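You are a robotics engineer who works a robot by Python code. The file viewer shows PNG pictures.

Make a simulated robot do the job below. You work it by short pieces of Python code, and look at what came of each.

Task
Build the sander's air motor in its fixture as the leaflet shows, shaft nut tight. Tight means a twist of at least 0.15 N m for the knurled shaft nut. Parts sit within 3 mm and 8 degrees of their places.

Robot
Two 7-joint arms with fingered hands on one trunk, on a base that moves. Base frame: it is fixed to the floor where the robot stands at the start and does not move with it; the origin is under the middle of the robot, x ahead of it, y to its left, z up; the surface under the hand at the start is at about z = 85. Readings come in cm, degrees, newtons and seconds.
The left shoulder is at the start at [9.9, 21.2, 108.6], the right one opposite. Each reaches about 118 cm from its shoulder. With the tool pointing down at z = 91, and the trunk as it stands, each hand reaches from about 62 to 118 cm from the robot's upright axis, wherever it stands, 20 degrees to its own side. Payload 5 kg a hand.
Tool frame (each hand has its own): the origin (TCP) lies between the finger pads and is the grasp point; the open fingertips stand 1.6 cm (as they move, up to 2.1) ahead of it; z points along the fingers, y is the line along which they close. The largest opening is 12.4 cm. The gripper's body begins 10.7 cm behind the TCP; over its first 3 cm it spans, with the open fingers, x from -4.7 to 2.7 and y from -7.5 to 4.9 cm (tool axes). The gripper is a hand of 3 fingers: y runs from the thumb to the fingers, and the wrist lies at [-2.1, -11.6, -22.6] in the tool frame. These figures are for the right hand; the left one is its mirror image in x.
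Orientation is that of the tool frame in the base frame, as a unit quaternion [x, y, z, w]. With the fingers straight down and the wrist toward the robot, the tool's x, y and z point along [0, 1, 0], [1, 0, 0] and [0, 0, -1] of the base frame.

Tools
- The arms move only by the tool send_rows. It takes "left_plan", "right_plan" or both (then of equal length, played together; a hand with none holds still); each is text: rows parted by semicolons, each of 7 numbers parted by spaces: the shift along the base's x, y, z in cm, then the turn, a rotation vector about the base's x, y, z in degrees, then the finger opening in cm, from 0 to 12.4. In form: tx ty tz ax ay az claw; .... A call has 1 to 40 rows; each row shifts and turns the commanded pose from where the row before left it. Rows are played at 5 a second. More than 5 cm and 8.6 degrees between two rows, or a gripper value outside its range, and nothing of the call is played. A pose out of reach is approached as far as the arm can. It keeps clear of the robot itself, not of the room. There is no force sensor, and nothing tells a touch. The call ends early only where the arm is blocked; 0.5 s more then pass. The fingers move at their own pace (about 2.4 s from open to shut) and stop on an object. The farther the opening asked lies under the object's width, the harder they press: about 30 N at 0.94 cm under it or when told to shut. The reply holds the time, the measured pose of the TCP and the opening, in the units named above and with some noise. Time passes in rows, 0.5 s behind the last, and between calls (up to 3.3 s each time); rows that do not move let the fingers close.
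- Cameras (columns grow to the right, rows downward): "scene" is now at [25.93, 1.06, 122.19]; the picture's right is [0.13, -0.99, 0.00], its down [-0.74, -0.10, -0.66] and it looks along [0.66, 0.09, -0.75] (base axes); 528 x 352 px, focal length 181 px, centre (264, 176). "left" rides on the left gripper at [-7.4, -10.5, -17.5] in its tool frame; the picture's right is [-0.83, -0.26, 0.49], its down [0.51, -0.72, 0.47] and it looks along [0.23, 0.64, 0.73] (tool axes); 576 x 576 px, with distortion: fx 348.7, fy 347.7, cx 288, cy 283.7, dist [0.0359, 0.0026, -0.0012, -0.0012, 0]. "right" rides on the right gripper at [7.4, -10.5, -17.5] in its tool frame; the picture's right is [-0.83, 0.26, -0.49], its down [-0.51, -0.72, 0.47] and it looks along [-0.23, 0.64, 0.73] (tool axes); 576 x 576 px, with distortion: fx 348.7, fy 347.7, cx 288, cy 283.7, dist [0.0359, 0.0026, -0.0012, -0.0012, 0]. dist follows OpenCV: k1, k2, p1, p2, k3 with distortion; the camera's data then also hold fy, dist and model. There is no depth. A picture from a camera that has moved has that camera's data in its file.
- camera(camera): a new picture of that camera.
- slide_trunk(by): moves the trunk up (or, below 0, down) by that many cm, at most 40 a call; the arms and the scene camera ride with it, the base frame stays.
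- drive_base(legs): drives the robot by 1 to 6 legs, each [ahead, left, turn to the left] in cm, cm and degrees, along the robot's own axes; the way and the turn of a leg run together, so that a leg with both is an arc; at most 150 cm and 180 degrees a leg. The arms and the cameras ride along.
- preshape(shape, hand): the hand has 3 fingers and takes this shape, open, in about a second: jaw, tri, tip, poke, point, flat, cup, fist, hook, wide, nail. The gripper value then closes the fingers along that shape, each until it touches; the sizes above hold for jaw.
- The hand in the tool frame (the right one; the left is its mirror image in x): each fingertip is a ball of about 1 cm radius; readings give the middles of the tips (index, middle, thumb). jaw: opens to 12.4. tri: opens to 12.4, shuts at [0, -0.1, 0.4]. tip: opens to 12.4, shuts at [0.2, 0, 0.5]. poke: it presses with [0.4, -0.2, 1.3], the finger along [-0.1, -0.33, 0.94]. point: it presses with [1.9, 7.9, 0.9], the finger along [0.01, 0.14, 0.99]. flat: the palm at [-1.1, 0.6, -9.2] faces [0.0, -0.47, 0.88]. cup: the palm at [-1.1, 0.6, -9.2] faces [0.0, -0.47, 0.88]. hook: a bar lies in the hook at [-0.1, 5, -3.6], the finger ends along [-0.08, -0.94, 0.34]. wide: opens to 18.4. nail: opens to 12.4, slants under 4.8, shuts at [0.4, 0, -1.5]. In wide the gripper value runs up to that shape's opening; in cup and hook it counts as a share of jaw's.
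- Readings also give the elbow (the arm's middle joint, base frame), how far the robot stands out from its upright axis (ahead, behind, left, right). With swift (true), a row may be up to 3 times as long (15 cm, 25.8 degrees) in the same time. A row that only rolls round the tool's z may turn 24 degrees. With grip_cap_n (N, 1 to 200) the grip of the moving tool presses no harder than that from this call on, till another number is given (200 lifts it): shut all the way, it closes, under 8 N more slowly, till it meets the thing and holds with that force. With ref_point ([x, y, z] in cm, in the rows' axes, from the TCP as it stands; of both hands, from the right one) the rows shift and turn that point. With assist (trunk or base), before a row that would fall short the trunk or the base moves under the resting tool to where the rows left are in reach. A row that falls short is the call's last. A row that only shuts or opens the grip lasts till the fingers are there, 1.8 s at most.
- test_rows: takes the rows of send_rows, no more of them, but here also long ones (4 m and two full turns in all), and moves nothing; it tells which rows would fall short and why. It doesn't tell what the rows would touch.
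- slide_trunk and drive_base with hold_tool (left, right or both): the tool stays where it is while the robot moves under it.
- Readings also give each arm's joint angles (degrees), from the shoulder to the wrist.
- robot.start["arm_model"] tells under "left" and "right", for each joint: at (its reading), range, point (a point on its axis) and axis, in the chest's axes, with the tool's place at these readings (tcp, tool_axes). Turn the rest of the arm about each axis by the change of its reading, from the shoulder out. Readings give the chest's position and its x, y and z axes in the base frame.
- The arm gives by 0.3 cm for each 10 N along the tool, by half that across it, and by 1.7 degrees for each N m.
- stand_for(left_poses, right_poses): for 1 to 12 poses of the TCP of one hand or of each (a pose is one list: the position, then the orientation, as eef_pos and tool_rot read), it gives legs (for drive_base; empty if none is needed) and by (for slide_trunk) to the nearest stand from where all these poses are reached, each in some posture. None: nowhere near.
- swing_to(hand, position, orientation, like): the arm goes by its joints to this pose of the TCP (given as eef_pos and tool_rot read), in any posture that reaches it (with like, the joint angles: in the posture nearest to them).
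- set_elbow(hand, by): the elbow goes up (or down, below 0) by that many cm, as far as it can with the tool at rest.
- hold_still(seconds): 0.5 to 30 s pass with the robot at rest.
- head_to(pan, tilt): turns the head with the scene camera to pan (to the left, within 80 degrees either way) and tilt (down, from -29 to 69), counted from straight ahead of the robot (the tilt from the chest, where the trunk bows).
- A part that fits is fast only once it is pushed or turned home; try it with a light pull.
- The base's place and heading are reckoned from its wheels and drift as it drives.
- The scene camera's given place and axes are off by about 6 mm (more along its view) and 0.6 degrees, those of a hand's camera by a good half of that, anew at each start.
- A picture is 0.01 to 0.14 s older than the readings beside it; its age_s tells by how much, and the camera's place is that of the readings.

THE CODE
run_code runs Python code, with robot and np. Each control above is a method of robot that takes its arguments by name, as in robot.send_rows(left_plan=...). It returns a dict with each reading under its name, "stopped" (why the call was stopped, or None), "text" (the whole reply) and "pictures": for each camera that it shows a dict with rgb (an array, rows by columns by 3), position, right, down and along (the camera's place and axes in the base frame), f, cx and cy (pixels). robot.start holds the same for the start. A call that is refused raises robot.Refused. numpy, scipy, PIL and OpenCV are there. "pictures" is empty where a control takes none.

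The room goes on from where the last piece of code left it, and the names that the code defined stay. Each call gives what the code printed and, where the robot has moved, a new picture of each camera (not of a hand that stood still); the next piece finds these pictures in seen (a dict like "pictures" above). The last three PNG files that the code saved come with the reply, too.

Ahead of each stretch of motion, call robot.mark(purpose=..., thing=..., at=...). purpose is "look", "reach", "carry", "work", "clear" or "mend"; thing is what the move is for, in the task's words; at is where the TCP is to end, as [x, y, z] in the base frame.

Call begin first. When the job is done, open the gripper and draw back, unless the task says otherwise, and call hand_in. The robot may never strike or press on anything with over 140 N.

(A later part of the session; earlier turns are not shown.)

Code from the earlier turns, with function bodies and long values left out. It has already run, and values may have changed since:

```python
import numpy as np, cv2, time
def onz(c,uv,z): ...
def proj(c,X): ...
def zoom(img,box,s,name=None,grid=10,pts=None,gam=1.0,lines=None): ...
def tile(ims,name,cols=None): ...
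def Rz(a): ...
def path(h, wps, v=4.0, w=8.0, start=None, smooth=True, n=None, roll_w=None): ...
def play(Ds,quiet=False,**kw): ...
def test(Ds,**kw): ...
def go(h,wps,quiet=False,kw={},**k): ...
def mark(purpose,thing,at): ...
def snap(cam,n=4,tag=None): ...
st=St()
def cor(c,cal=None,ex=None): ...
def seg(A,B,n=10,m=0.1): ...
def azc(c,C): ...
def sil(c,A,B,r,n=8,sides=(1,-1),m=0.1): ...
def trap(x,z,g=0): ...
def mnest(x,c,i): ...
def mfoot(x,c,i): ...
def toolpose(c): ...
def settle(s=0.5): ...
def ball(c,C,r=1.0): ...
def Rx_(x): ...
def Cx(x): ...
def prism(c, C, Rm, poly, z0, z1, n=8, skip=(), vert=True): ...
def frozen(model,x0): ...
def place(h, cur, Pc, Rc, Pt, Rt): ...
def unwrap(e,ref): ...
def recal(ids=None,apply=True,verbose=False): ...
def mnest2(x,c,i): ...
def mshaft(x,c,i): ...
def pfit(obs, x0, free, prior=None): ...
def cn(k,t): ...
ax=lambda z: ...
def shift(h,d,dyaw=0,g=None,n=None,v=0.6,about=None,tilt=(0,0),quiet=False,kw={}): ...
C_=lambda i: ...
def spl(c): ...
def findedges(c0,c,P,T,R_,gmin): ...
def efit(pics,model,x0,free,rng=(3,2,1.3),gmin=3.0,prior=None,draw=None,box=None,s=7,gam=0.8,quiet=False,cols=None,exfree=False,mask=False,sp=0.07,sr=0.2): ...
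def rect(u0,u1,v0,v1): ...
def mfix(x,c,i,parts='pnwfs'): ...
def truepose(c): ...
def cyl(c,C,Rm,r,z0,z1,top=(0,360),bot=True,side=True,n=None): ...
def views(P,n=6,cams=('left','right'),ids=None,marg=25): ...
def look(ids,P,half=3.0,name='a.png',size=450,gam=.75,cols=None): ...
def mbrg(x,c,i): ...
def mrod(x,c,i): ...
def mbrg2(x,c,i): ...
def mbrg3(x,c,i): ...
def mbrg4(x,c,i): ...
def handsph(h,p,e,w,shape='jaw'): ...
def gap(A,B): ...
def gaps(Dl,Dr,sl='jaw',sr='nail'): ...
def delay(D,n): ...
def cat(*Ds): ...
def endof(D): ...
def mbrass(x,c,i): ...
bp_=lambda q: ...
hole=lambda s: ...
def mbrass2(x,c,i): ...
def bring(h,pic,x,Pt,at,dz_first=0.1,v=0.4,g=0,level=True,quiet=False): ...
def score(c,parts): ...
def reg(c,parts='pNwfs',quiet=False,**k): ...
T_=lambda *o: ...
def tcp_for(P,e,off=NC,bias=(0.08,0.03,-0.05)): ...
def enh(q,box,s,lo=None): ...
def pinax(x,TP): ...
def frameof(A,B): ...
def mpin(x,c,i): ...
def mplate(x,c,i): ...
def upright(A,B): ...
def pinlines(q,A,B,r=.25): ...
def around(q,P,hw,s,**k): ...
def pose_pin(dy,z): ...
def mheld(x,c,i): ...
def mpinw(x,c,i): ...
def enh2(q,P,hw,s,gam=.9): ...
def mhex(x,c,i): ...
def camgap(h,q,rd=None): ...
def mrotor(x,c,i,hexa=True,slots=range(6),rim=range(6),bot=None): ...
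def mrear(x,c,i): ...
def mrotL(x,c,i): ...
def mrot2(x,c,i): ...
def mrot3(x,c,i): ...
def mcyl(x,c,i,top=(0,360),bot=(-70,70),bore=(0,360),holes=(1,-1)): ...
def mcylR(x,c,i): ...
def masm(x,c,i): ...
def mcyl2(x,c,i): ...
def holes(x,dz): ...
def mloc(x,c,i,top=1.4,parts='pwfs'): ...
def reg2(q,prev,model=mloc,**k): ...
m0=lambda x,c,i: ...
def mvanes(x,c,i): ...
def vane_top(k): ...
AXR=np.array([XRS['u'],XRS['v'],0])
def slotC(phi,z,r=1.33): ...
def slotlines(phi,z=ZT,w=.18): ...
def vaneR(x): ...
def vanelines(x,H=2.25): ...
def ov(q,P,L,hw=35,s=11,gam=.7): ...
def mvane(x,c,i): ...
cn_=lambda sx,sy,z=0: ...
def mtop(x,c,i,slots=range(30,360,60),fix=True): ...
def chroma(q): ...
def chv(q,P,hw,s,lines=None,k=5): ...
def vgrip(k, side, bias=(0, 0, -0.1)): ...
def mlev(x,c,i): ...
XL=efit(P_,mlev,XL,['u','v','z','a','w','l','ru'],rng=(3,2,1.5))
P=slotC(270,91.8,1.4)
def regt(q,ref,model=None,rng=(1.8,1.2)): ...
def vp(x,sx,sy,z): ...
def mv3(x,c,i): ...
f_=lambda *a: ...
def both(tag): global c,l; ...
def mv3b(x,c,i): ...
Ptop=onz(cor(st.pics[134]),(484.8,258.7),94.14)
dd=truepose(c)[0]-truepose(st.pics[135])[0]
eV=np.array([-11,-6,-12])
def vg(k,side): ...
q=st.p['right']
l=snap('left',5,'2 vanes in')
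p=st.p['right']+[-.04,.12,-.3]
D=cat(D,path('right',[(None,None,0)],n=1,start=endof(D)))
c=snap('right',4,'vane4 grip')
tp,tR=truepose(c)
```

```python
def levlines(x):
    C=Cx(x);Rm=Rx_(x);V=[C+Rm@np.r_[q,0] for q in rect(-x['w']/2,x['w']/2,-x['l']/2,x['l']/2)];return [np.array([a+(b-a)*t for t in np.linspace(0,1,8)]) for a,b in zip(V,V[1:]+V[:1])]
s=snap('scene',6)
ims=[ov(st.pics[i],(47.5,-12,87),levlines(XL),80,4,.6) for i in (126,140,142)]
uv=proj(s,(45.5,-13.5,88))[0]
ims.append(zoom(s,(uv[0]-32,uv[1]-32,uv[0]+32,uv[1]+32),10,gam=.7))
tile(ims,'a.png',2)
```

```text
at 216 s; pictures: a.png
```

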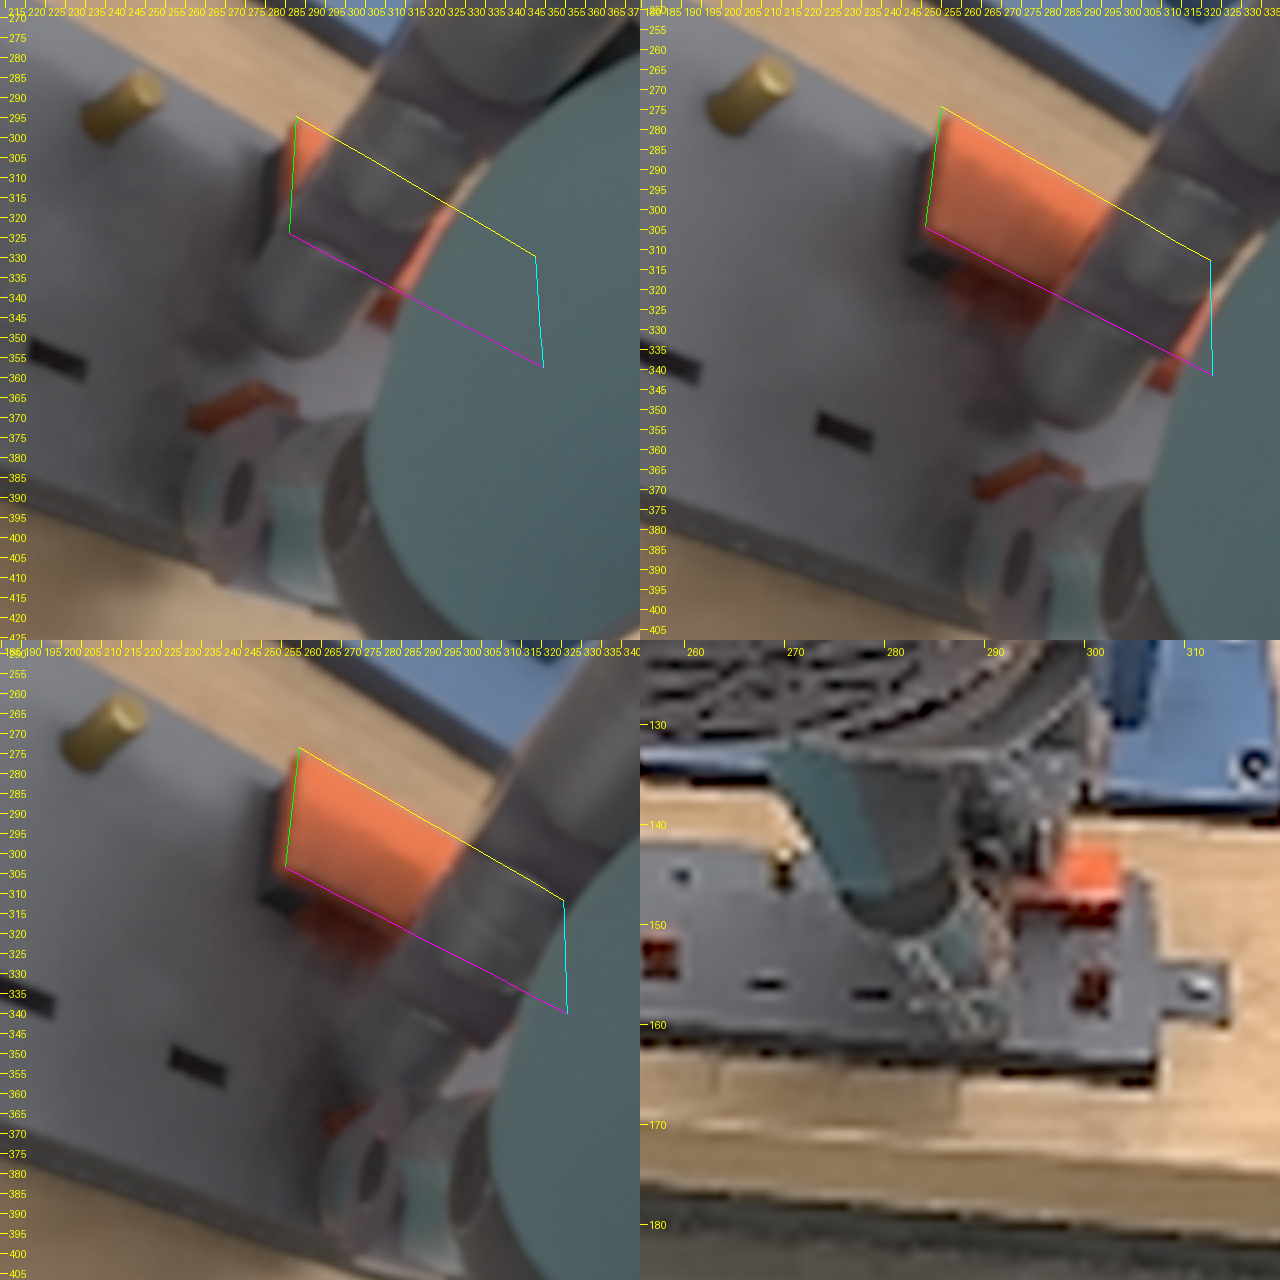

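```python
T=slotC(150,94.8,1.33)
mark('carry','vane',T)
go('right',[(st.p['right']+[-.08,.1,.6],None,0),(st.p['right']+[-.08,.1,2.0],None,0)],v=.5,smooth=False)
c=snap('right',4,'vane4 lifted'); reg(c,'pNwfst')
tp,tR=truepose(c); print('tcp',tp,'rel',tp-vane_top(4))
tile([zoom(st.pics[i],(245,340,305,390),10,gam=.55,grid=5) for i in (121,133,c['id'])],'a.png')
```

```text
t 217.0 chest [-5.67, -15.33, 109.57]
right cmd [ 45.24 -13.33  89.47] [-11.  -6. -12.] g0.00 | dp [-0.16 -0.13 -0.12] dr [-0.13  0.25 -0.32] w 0.0 q [141.3, 25.9, -102.0, 125.6, 61.0, -102.7, 104.9] tips [[0.39, 0.8, 0.41], [-1.22, -0.38, -6.59], [-0.09, -1.06, 0.31]]
reg 144 right score 117 true-cmd [-0.06 -0.04 -0.09] [-0.3   0.28 -0.29]
tcp [ 45.19 -13.37  89.38] rel [-0.18  0.15  1.63]
at 217 s; pictures: scene, right, a.png
```

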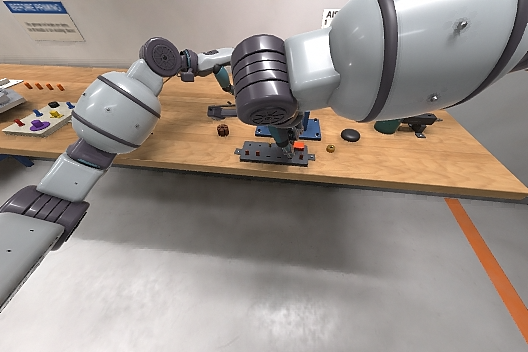

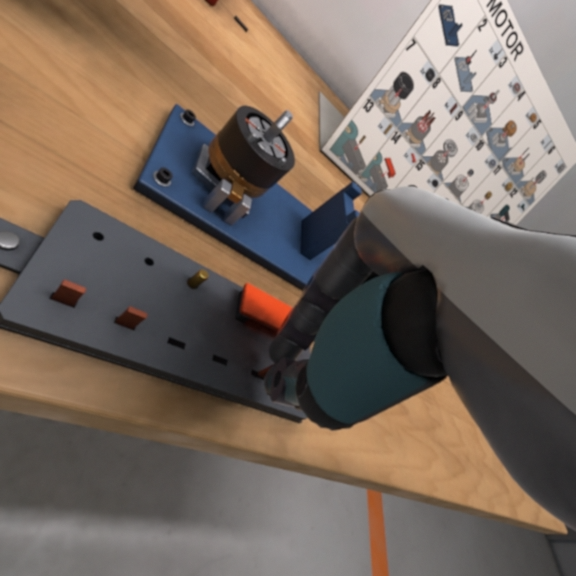

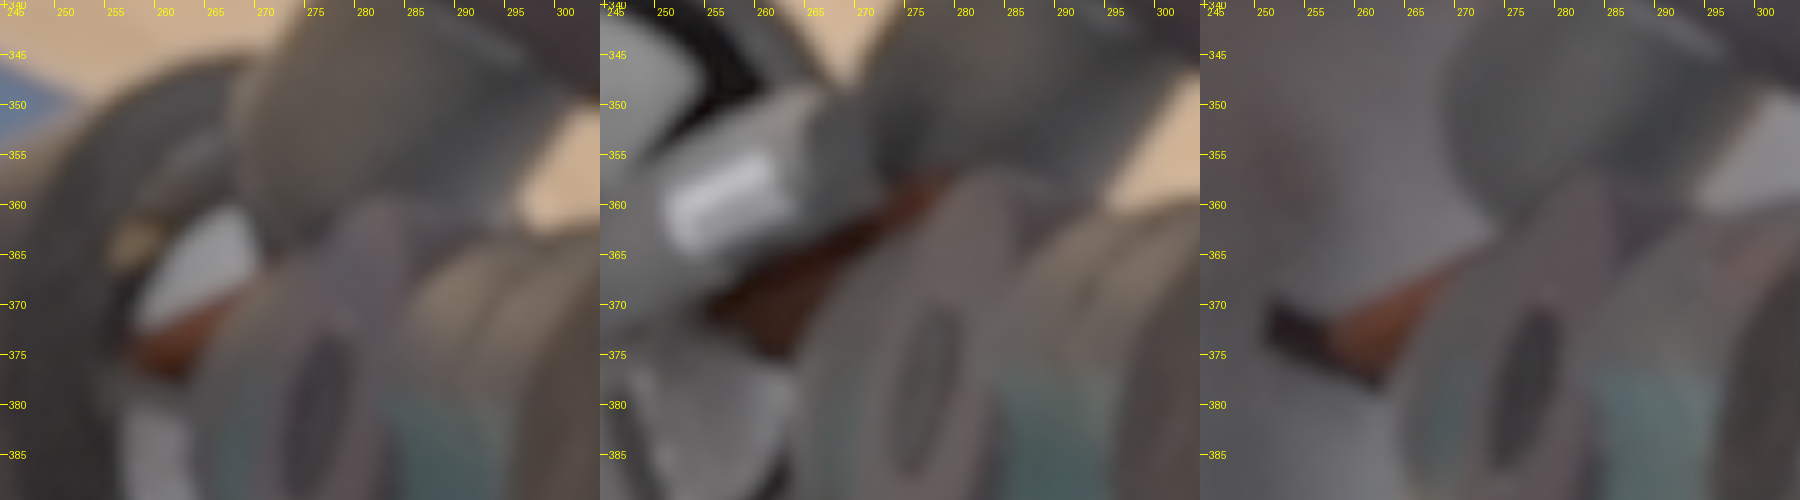

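```python
e150=np.array([49,-6,-12]); T=slotC(150,94.85,1.33)-Rz(60)@[.05,-.2,0]-[.03,-.07,0]
D=path('right',[(st.p['right']+[1.5,.6,3.6],(0,-6,-12),0),((53,-8.5,T[2]+1.0),(28,-6,-12),0),(T+[-1.2,.6,.7],e150,0),(T,e150,0)],v=2.6,w=7.5)
print(T,len(D),min(gaps(path('left',[(None,None,None)]),D,'jaw','jaw')),test({'right':D})[:60])
play({'right':D})
both('vane4 hover')
P=slotC(150,91.8,1.33)
x1=dict(u=P[0],v=P[1],z=92.15,a=150,ru=0,rv=0,H=2.35)
tile([ov(l,P+[0,0,.6],[],24,15,.6),ov(c,P+[0,0,.3],[],24,15,.55),ov(l,P+[0,0,.6],vanelines(x1,2.35)+slotlines(150),24,15,.6),ov(c,P+[0,0,.3],vanelines(x1,2.35)+slotlines(150),24,15,.55)],'a.png',2)
```

```text
[59.7  -7.13 94.85] 12 7.7 every row is in reach
right fingertips at the last pose, as 
t 219.6 chest [-5.8, -15.37, 109.41]
right cmd [59.7  -7.13 94.85] [ 49.  -6. -12.] g0.00 | dp [-0.13 -0.1   0.11] dr [-0.05  0.18  0.04] w 0.0 q [140.8, 33.1, -98.3, 106.6, 69.9, -52.9, 31.6] tips [[0.3, 0.82, 0.71], [-1.17, -0.34, -6.97], [-0.22, -1.07, 0.32]]
145 left true-cmd [ 0.12 -0.15 -0.09] [-0.33  0.05  0.3 ] trk med 0.23
146 right true [59.66 -7.32 94.8 ] true-cmd [-0.04 -0.19 -0.05] [-0.06  0.15 -0.03]
at 220 s; pictures: scene, right, a.png
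```

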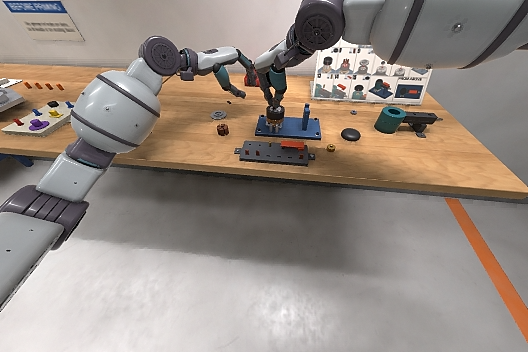

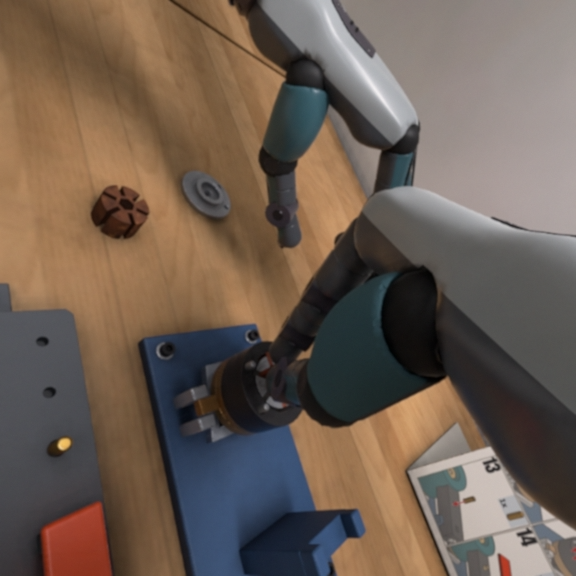

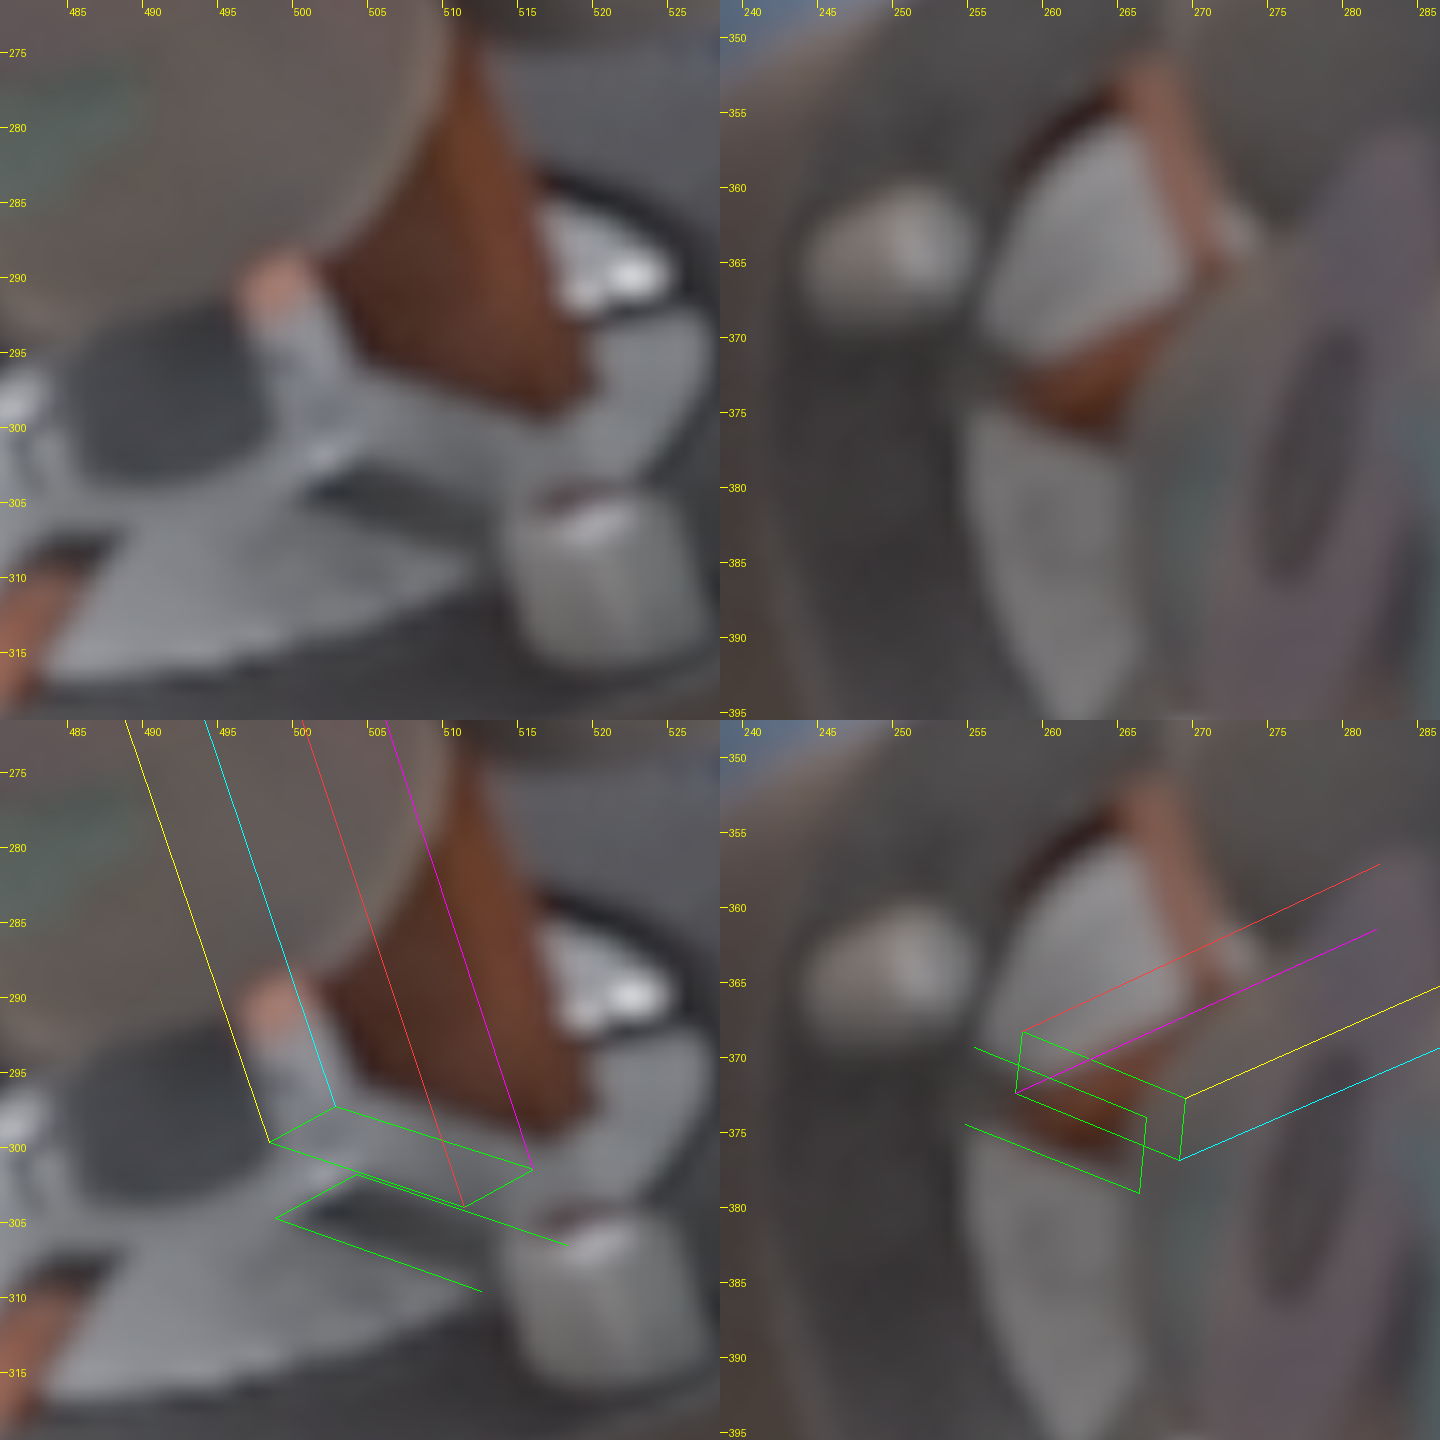

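```python
def mvg(spec):
    # spec[cam]=list of ((sx,sy,z),(sx,sy,z),n)
    def m(x,c,i):
        g=lambda a:Cx(x)+vaneR(x)@[a[0]*x.get('w',.93)/2,a[1]*x.get('t',.29)/2,a[2]]
        return [seg(g(a),g(b),n,.1) for a,b,n in spec[c['cam']]]
    return m
x0=pfit([(l,f_(-1,-1,0),(504,296)),(l,f_(1,-1,0),(517,300.2)),(l,f_(1,1,0),(521,297.5)),(c,f_(1,-1,0),(258.3,372.3)),(c,f_(1,1,0),(257.5,375.5))],x1,['u','v','z','a'])
sp150={'left':[((-1,-1,0),(1,-1,0),10),((1,-1,0),(1,1,0),3),((1,1,0),(1,1,1.7),14),((-1,-1,0),(-1,-1,.5),5),((1,-1,0),(1,-1,1.3),8)],'right':[((1,-1,0),(1,-1,1.0),9),((1,1,0),(0,1,0),5),((1,-1,0),(1,1,0),3)]}
x0.update(w=.93,t=.29)
x=efit([l,c],mvg(sp150),x0,['u','v','z','a','ru','rv','w','t'],rng=(1.8,1.2),prior=dict(ru=4,rv=4,w=.05,t=.03),draw='b.png',box=22,s=16,gam=.55,gmin=1.5)
print(Rz(-150)@(Cx(x)-AXR), truepose(c)[1].T@(Cx(x)-truepose(c)[0]))
```

```text
pfit u=59.710 v=-7.485 z=92.252 a=148.549 res [-0.1 -0.2 -0.2  0.   0.5  0.3  0.  -0.5  0.3  0.5]
u=59.723(0.01) v=-7.480(0.02) z=92.248(0.01) a=150.227(1.69) ru=-0.635(1.35) rv=1.864(0.93) w=0.920(0.04) t=0.245(0.01) | n [(39, 40), (17, 17)] med 0.1 
[ 1.4   0.3  92.25] [ 0.37 -0.34  2.5 ]
at 220 s; pictures: b.png
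```

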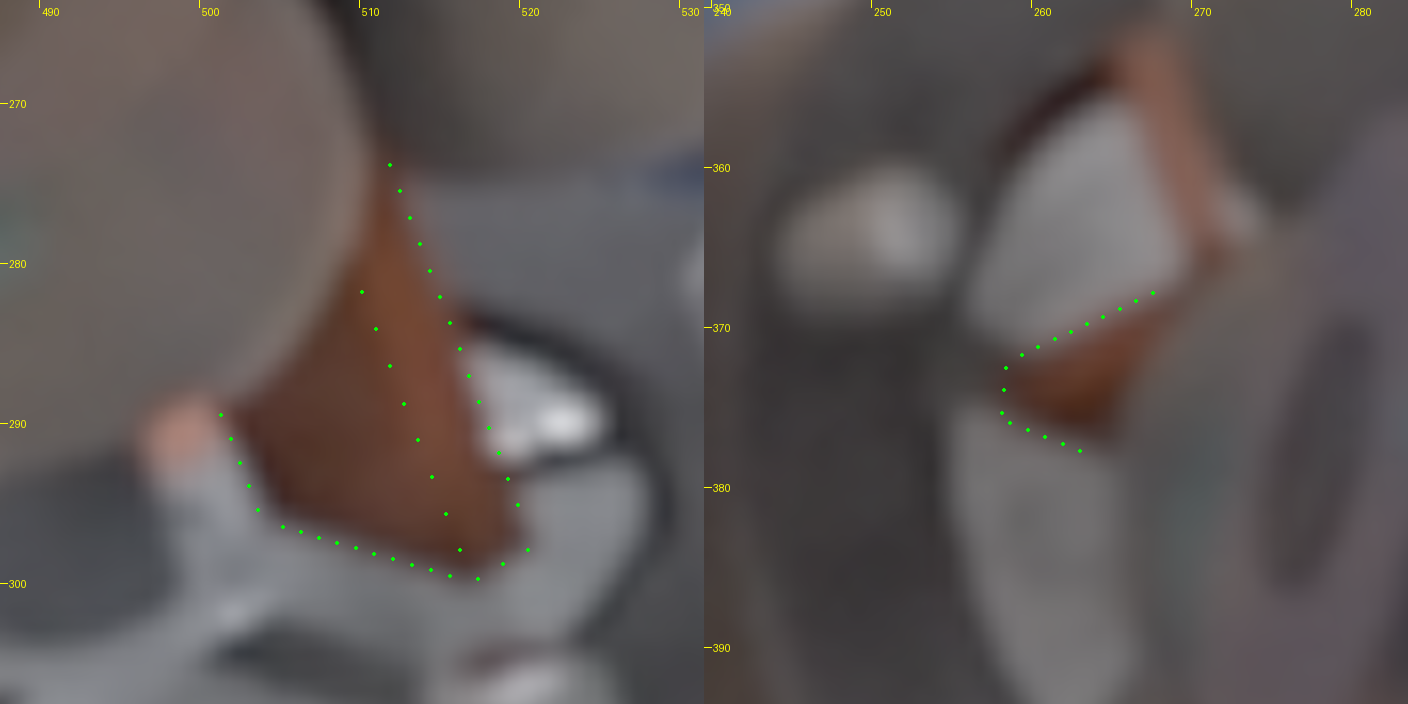

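```python
tgt=slotC(150,91.98,1.32); d=tgt-Cx(x); print(d)
shift('right',d,0,n=2,quiet=True)
both('vane4 mouth')
x1=dict(x); x1.update(u=tgt[0],v=tgt[1],z=tgt[2])
x=efit([l,c],mvg(sp150),x1,['u','v','z','a','ru','rv'],rng=(2.5,1.8,1.2),prior=dict(ru=2,rv=2,a=2),draw='b.png',box=22,s=16,gam=.55,gmin=1.5)
print(Rz(-150)@(Cx(x)-AXR), truepose(c)[1].T@(Cx(x)-truepose(c)[0]))
```

```text
[ 0.22  0.22 -0.27]
147 left true-cmd [ 0.14 -0.12 -0.17] [-0.28  0.02  0.25] trk med 0.54
148 right true [59.86 -7.02 94.41] true-cmd [-0.06 -0.11 -0.17] [-0.12  0.22  0.16]
u=59.898(0.01) v=-7.199(0.01) z=91.787(0.01) a=151.637(1.01) ru=-1.292(1.22) rv=1.980(0.90) | n [(38, 40), (17, 17)] med 0.17 
[ 1.39 -0.03 91.79] [ 0.39 -0.37  2.57]
at 220 s; pictures: scene, right, b.png
```

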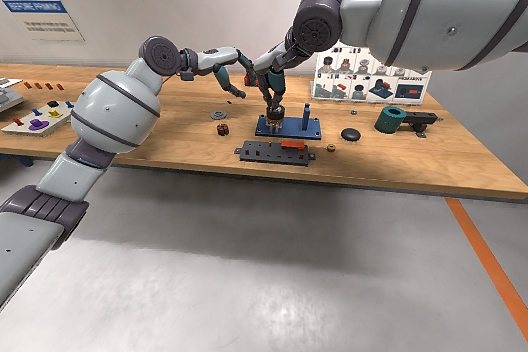

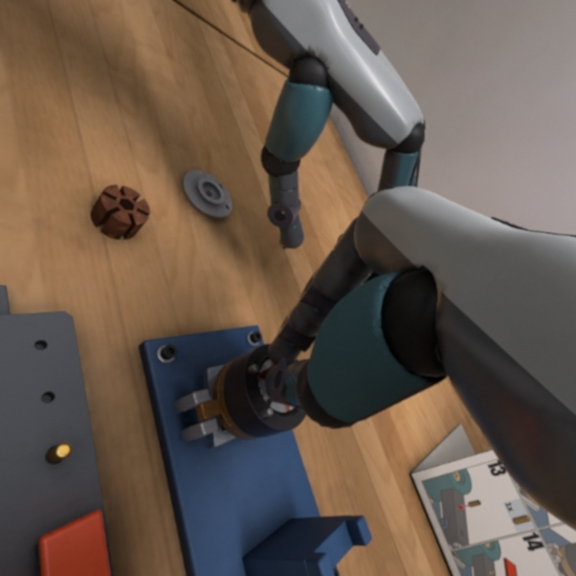

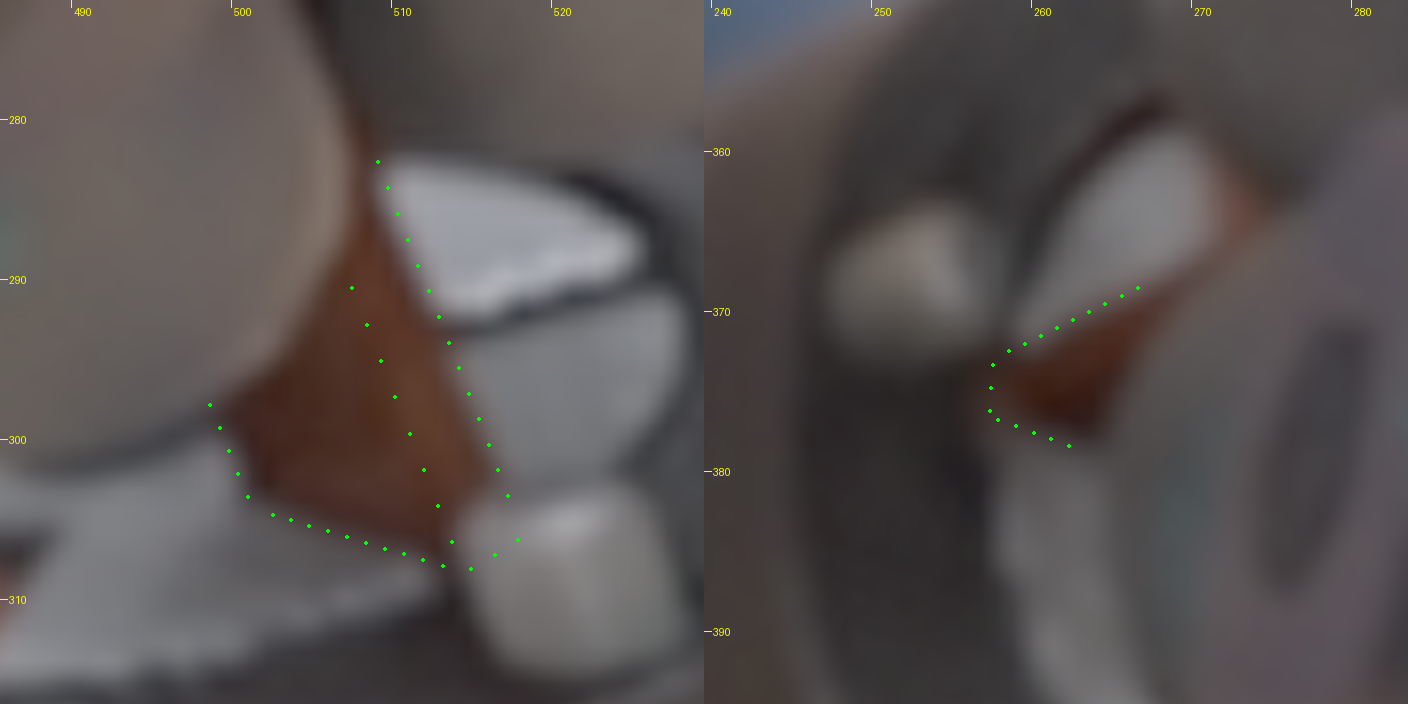

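```python
p=st.p['right'].copy(); dl=Rz(150)@[-.08,.02,0]
D=path('right',[(p+dl+[0,0,.02],None,0)],n=1)
D=cat(D,path('right',[(p+dl+[0,0,-.6],None,0)],n=4,smooth=False,start=endof(D)))
play({'right':D})
both('vane4 in')
tile([ov(l,P+[0,0,.9],[],26,14,.6),ov(c,P+[0,0,.3],[],24,15,.55),ov(l,P+[0,0,.9],slotlines(150),26,14,.6),ov(c,P+[0,0,.3],slotlines(150),24,15,.55)],'a.png',2)
```

```text
t 221.7 chest [-5.76, -15.35, 109.4]
right cmd [59.98 -6.97 93.98] [ 49.  -6. -12.] g0.00 | dp [ 0.1  -0.04 -0.07] dr [-0.03  0.17 -0.2 ] w 0.0 q [139.9, 32.8, -98.4, 106.2, 68.9, -52.5, 31.8] tips [[0.36, 0.88, 0.64], [-1.38, -0.45, -6.48], [-0.11, -1.07, 0.38]]
149 left true-cmd [ 0.12 -0.12 -0.14] [-0.34  0.05  0.29] trk med 1.03
150 right true [60.02 -7.1  93.8 ] true-cmd [ 0.05 -0.14 -0.18] [-0.11  0.06 -0.01]
at 222 s; pictures: scene, right, a.png
```

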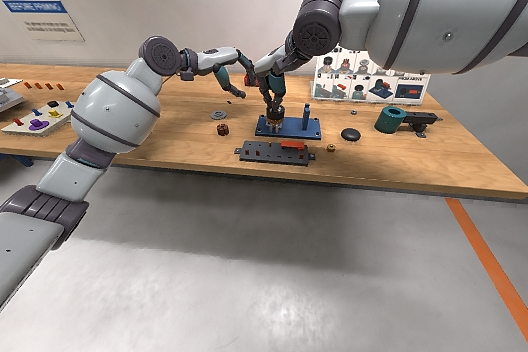

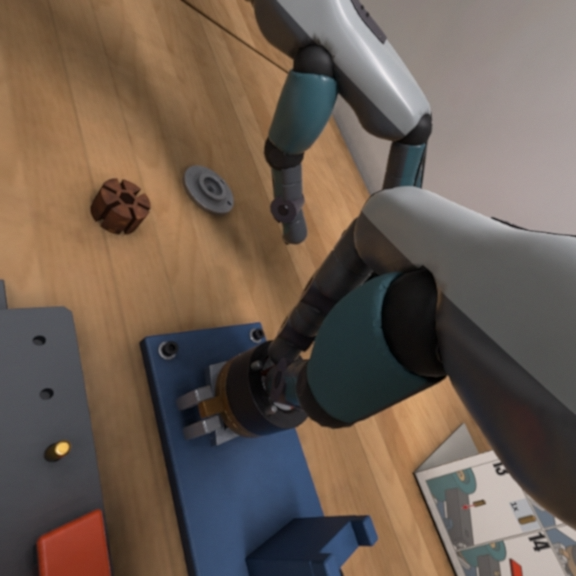

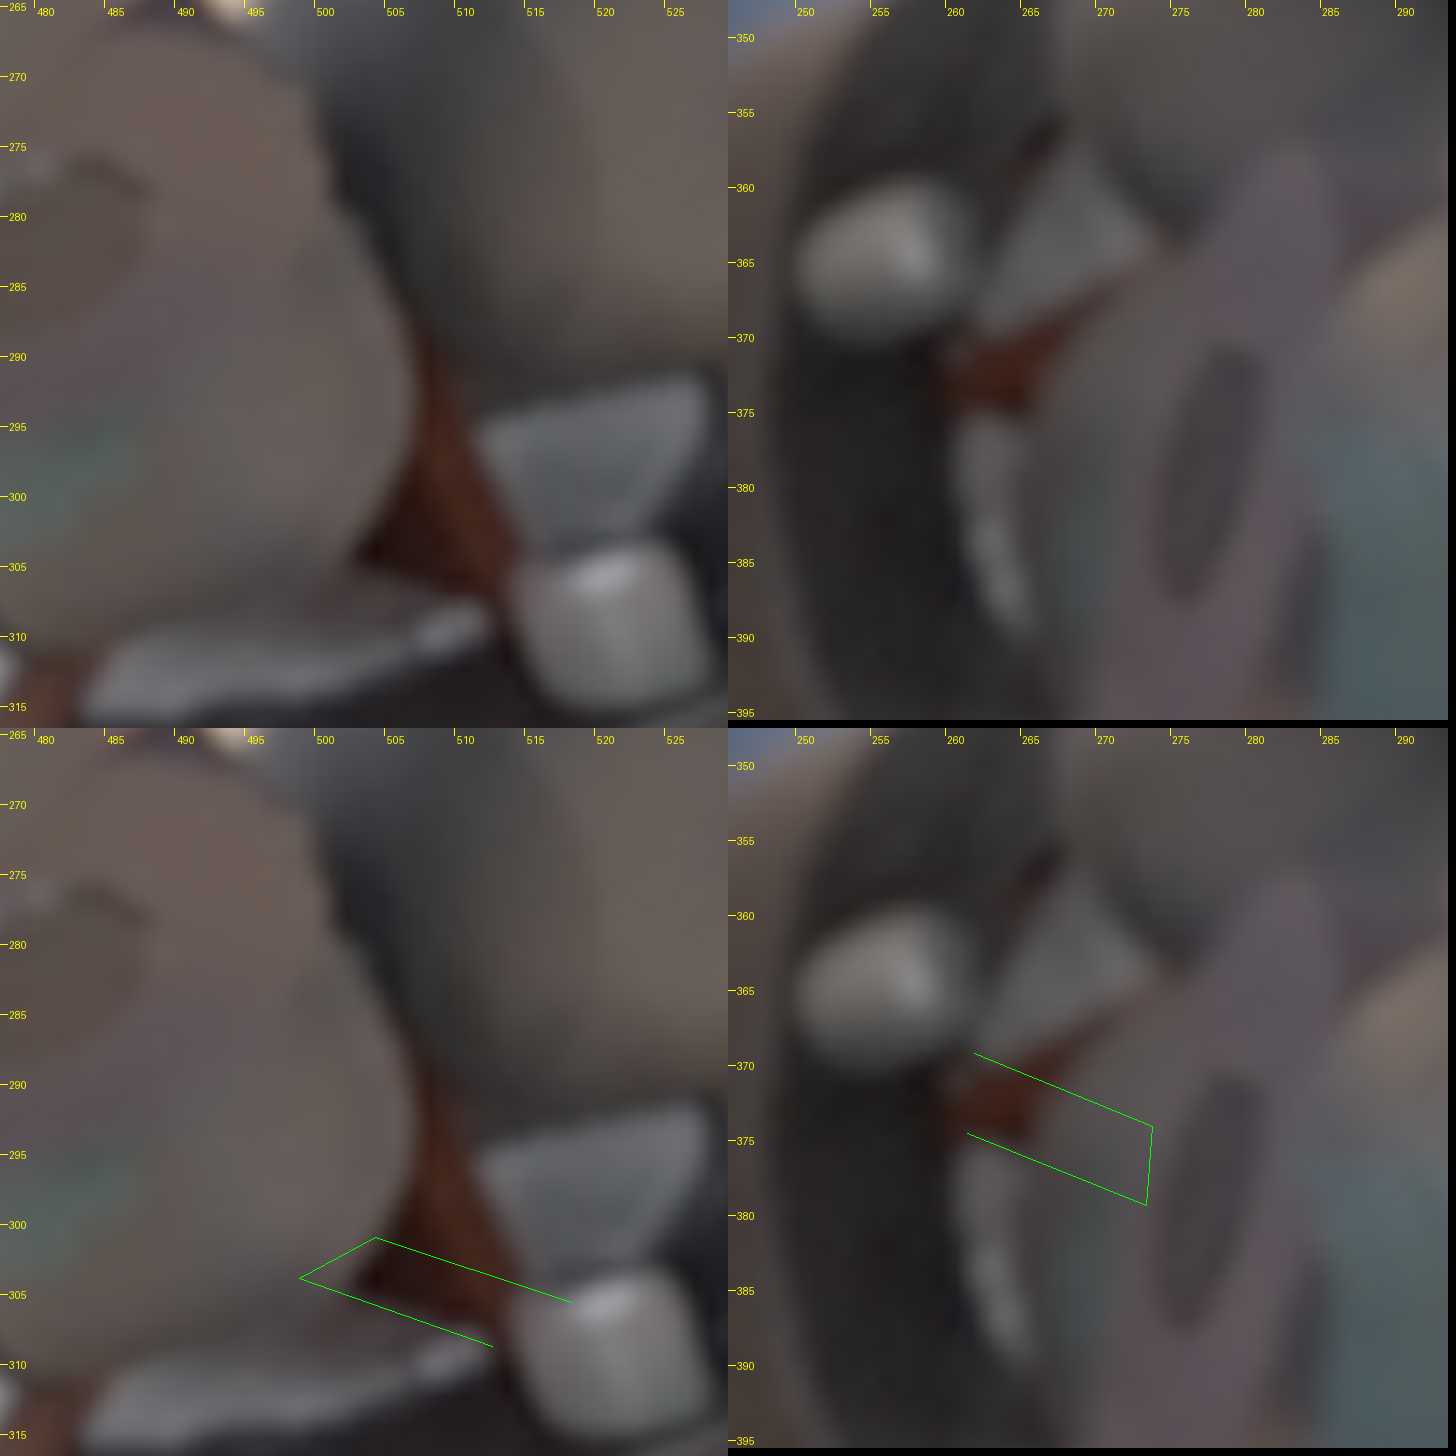

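```python
go('right',[(None,None,1.1)],n=1,quiet=True)
both('vane4 released')
tile([ov(l,P+[0,0,.8],[],30,12,.5),ov(c,P+[0,0,.6],[],30,12,.5)],'a.png',2)
```

```text
151 left true-cmd [ 0.14 -0.11 -0.14] [-0.32  0.06  0.24] trk med 0.87
152 right true [60.04 -7.1  93.82] true-cmd [ 0.06 -0.14 -0.16] [-0.12  0.03 -0.04]
at 223 s; pictures: scene, right, a.png
```

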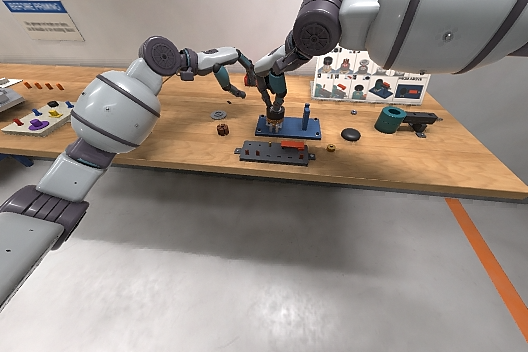

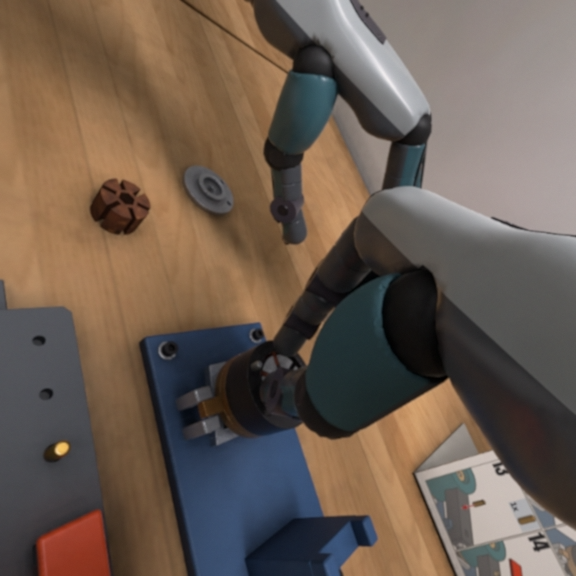

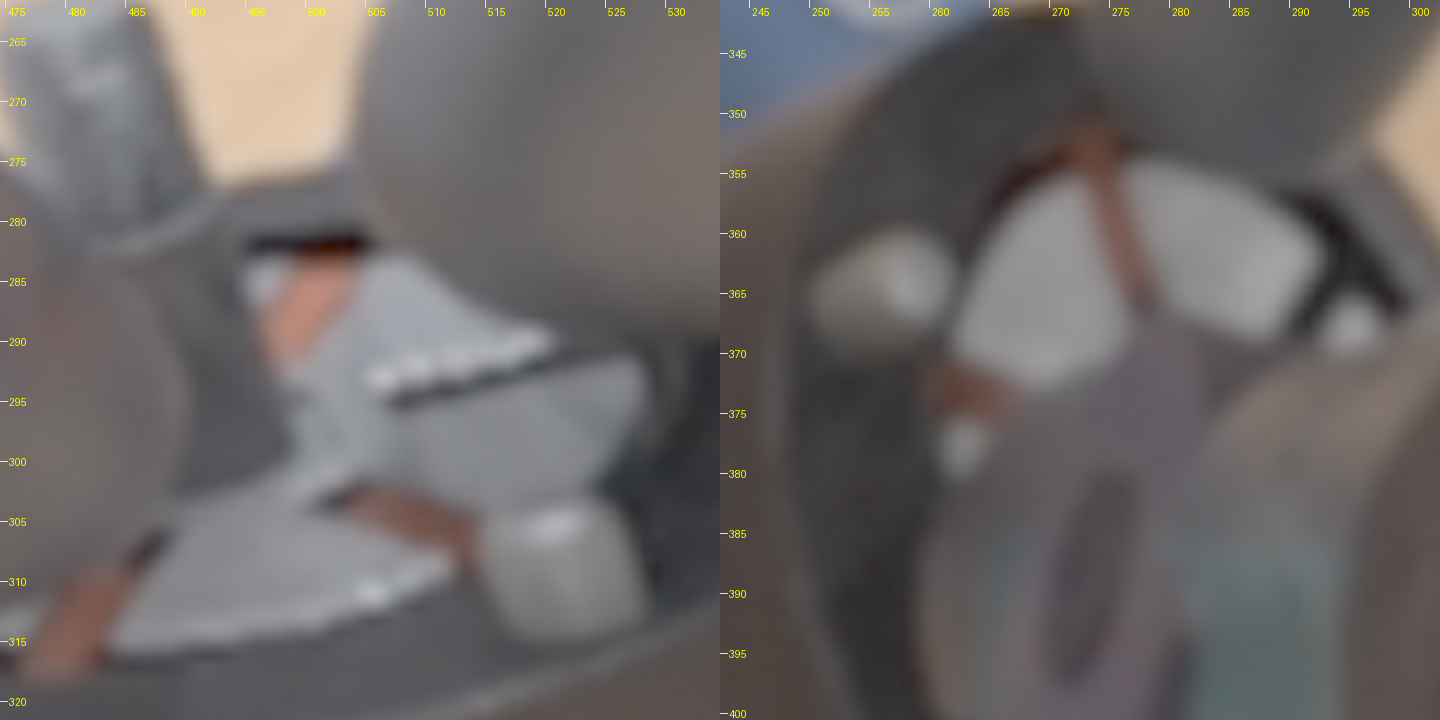

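```python
p=vane_top(5)+[0.02,-0.17,0.3]; print(p)
q=st.p['right']
mark('reach','vane',p)
D=path('right',[(q+[-.2,.1,1.6],None,1.3),(q+[-3,-.6,2.6],(38,-6,-12),1.3),((50,-14,94),(5,-6,-12),1.3),(p+[.3,.1,3.4],eV,1.3),(p+[0,0,1.8],eV,1.3)],v=2.8,w=7.5)
D=cat(D,path('right',[(p,eV,1.3)],v=.7,smooth=False,start=endof(D)))
print(test({'right':D})[:60])
play({'right':D})
c=snap('right',4,'vane5 at'); reg(c,'pNwfst')
l=snap('left',5,'3 vanes in'); regt(l,st.pics[114])
tp,tR=truepose(c); print('tcp',tp,'rel',tp-vane_top(5))
tile([enh2(c,vane_top(5),40,9),ov(l,AXR+[0,0,91.8],[],45,8)],'a.png')
```

```text
[ 45.4  -16.69  88.05]
every row is in reach
right fingertips at the last pose, as 
t 226.3 chest [-5.7, -15.33, 109.34]
right cmd [ 45.4  -16.69  88.05] [-11.  -6. -12.] g1.30 | dp [ 0.02 -0.   -0.16] dr [-0.12  0.04  0.03] w 1.01 q [142.2, 30.1, -104.6, 128.1, 58.9, -100.1, 104.1] tips [[0.28, 1.5, 0.6], [-1.25, -0.56, -5.72], [0.01, -1.72, 0.38]]
reg 153 right score 119 true-cmd [-0.01  0.01 -0.16] [-0.05  0.17 -0.08]
154 left true-cmd [ 0.15 -0.14 -0.15] [-0.31  0.03  0.27] trk med 0.14
tcp [ 45.39 -16.68  87.88] rel [ 0.01 -0.16  0.14]
at 226 s; pictures: scene, right, a.png
```

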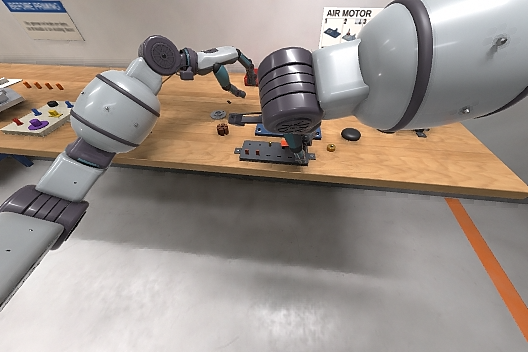

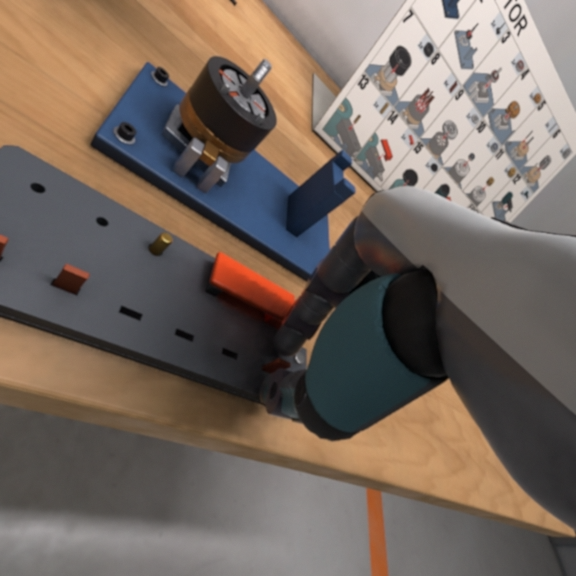

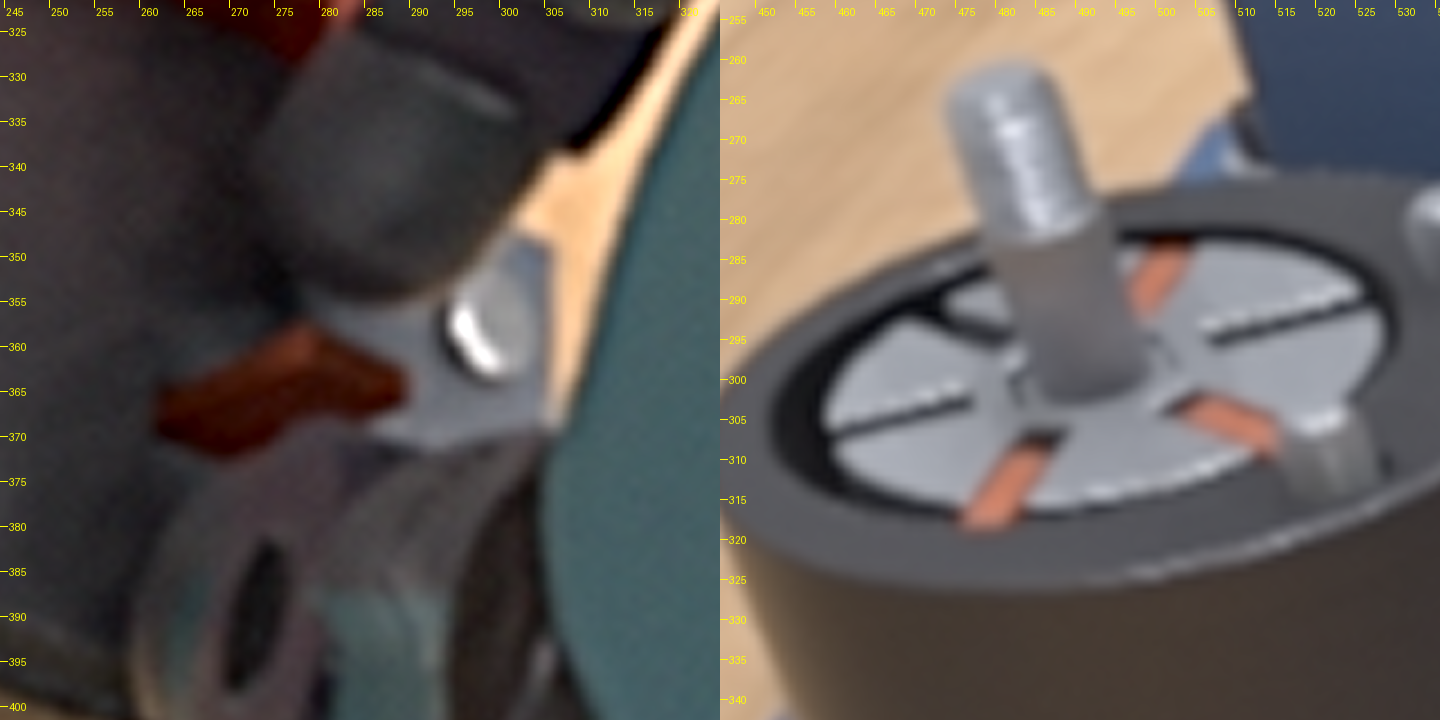

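```python
go('right',[(None,None,0)],n=1,kw=dict(grip_cap_n=7),quiet=True)
c=snap('right',4,'vane5 grip'); reg(c,'pNwfst'); print(st.rd['right_fingertips'],st.rd['right_gripper_width'])
T=slotC(330,94.85,1.36)-Rz(60)@[-.02,.14,0]-[0,-.13,0]
mark('carry','vane',T)
D1=path('right',[(st.p['right']+[0,0,1.4],None,0)],v=0.5,smooth=False)
D2=path('right',[(st.p['right']+[1.5,.5,5.2],(0,-6,-12),0),((53,-13.5,96.2),(26,-6,-12),0),((60,-11.2,96.3),(45,-6,-12),0),(T+[.3,-.6,.9],e150,0),(T,e150,0)],v=2.6,w=7.5,start=endof(D1))
D=cat(D1,D2);print(T,len(D),min(gaps(path('left',[(None,None,None)]),D,'jaw','jaw')),test({'right':D})[:60])
play({'right':D})
both('vane5 hover')
P=slotC(330,91.8,1.33)
x1=dict(u=P[0],v=P[1],z=92.2,a=330,ru=0,rv=0,H=2.35,w=.92,t=.245)
tile([ov(l,P+[0,0,.6],[],24,15,.6),ov(c,P+[0,0,.3],[],24,15,.55),ov(l,P+[0,0,.6],vanelines(x1,2.35)+slotlines(330),24,15,.6),ov(c,P+[0,0,.3],vanelines(x1,2.35)+slotlines(330),24,15,.55)],'a.png',2)
```

```text
reg 155 right score 117 true-cmd [-0.08  0.03 -0.2 ] [-0.01  0.22 -0.11]
[[0.41, 0.6, 0.55], [-1.28, -0.44, -6.09], [0.05, -1.48, 0.46]] 0.15
[62.39 -8.52 94.85] 16 6.9 every row is in reach
right fingertips at the last pose, as 
t 231.6 chest [-5.66, -15.34, 109.75]
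right cmd [62.39 -8.52 94.85] [ 49.  -6. -12.] g0.00 | dp [ 0.04 -0.    0.06] dr [ 0.23 -0.26 -0.05] w 0.12 q [140.2, 33.2, -98.8, 102.9, 71.3, -50.9, 27.8] tips [[0.41, 0.6, 0.55], [-1.31, -0.26, -7.12], [-0.04, -1.19, 0.26]]
156 left true-cmd [ 0.14 -0.19 -0.17] [-0.36 -0.06  0.28] trk med 0.38
157 right true [62.51 -8.55 94.69] true-cmd [ 0.12 -0.02 -0.16] [-0.21 -0.1  -0.13]
at 232 s; pictures: scene, right, a.png
```

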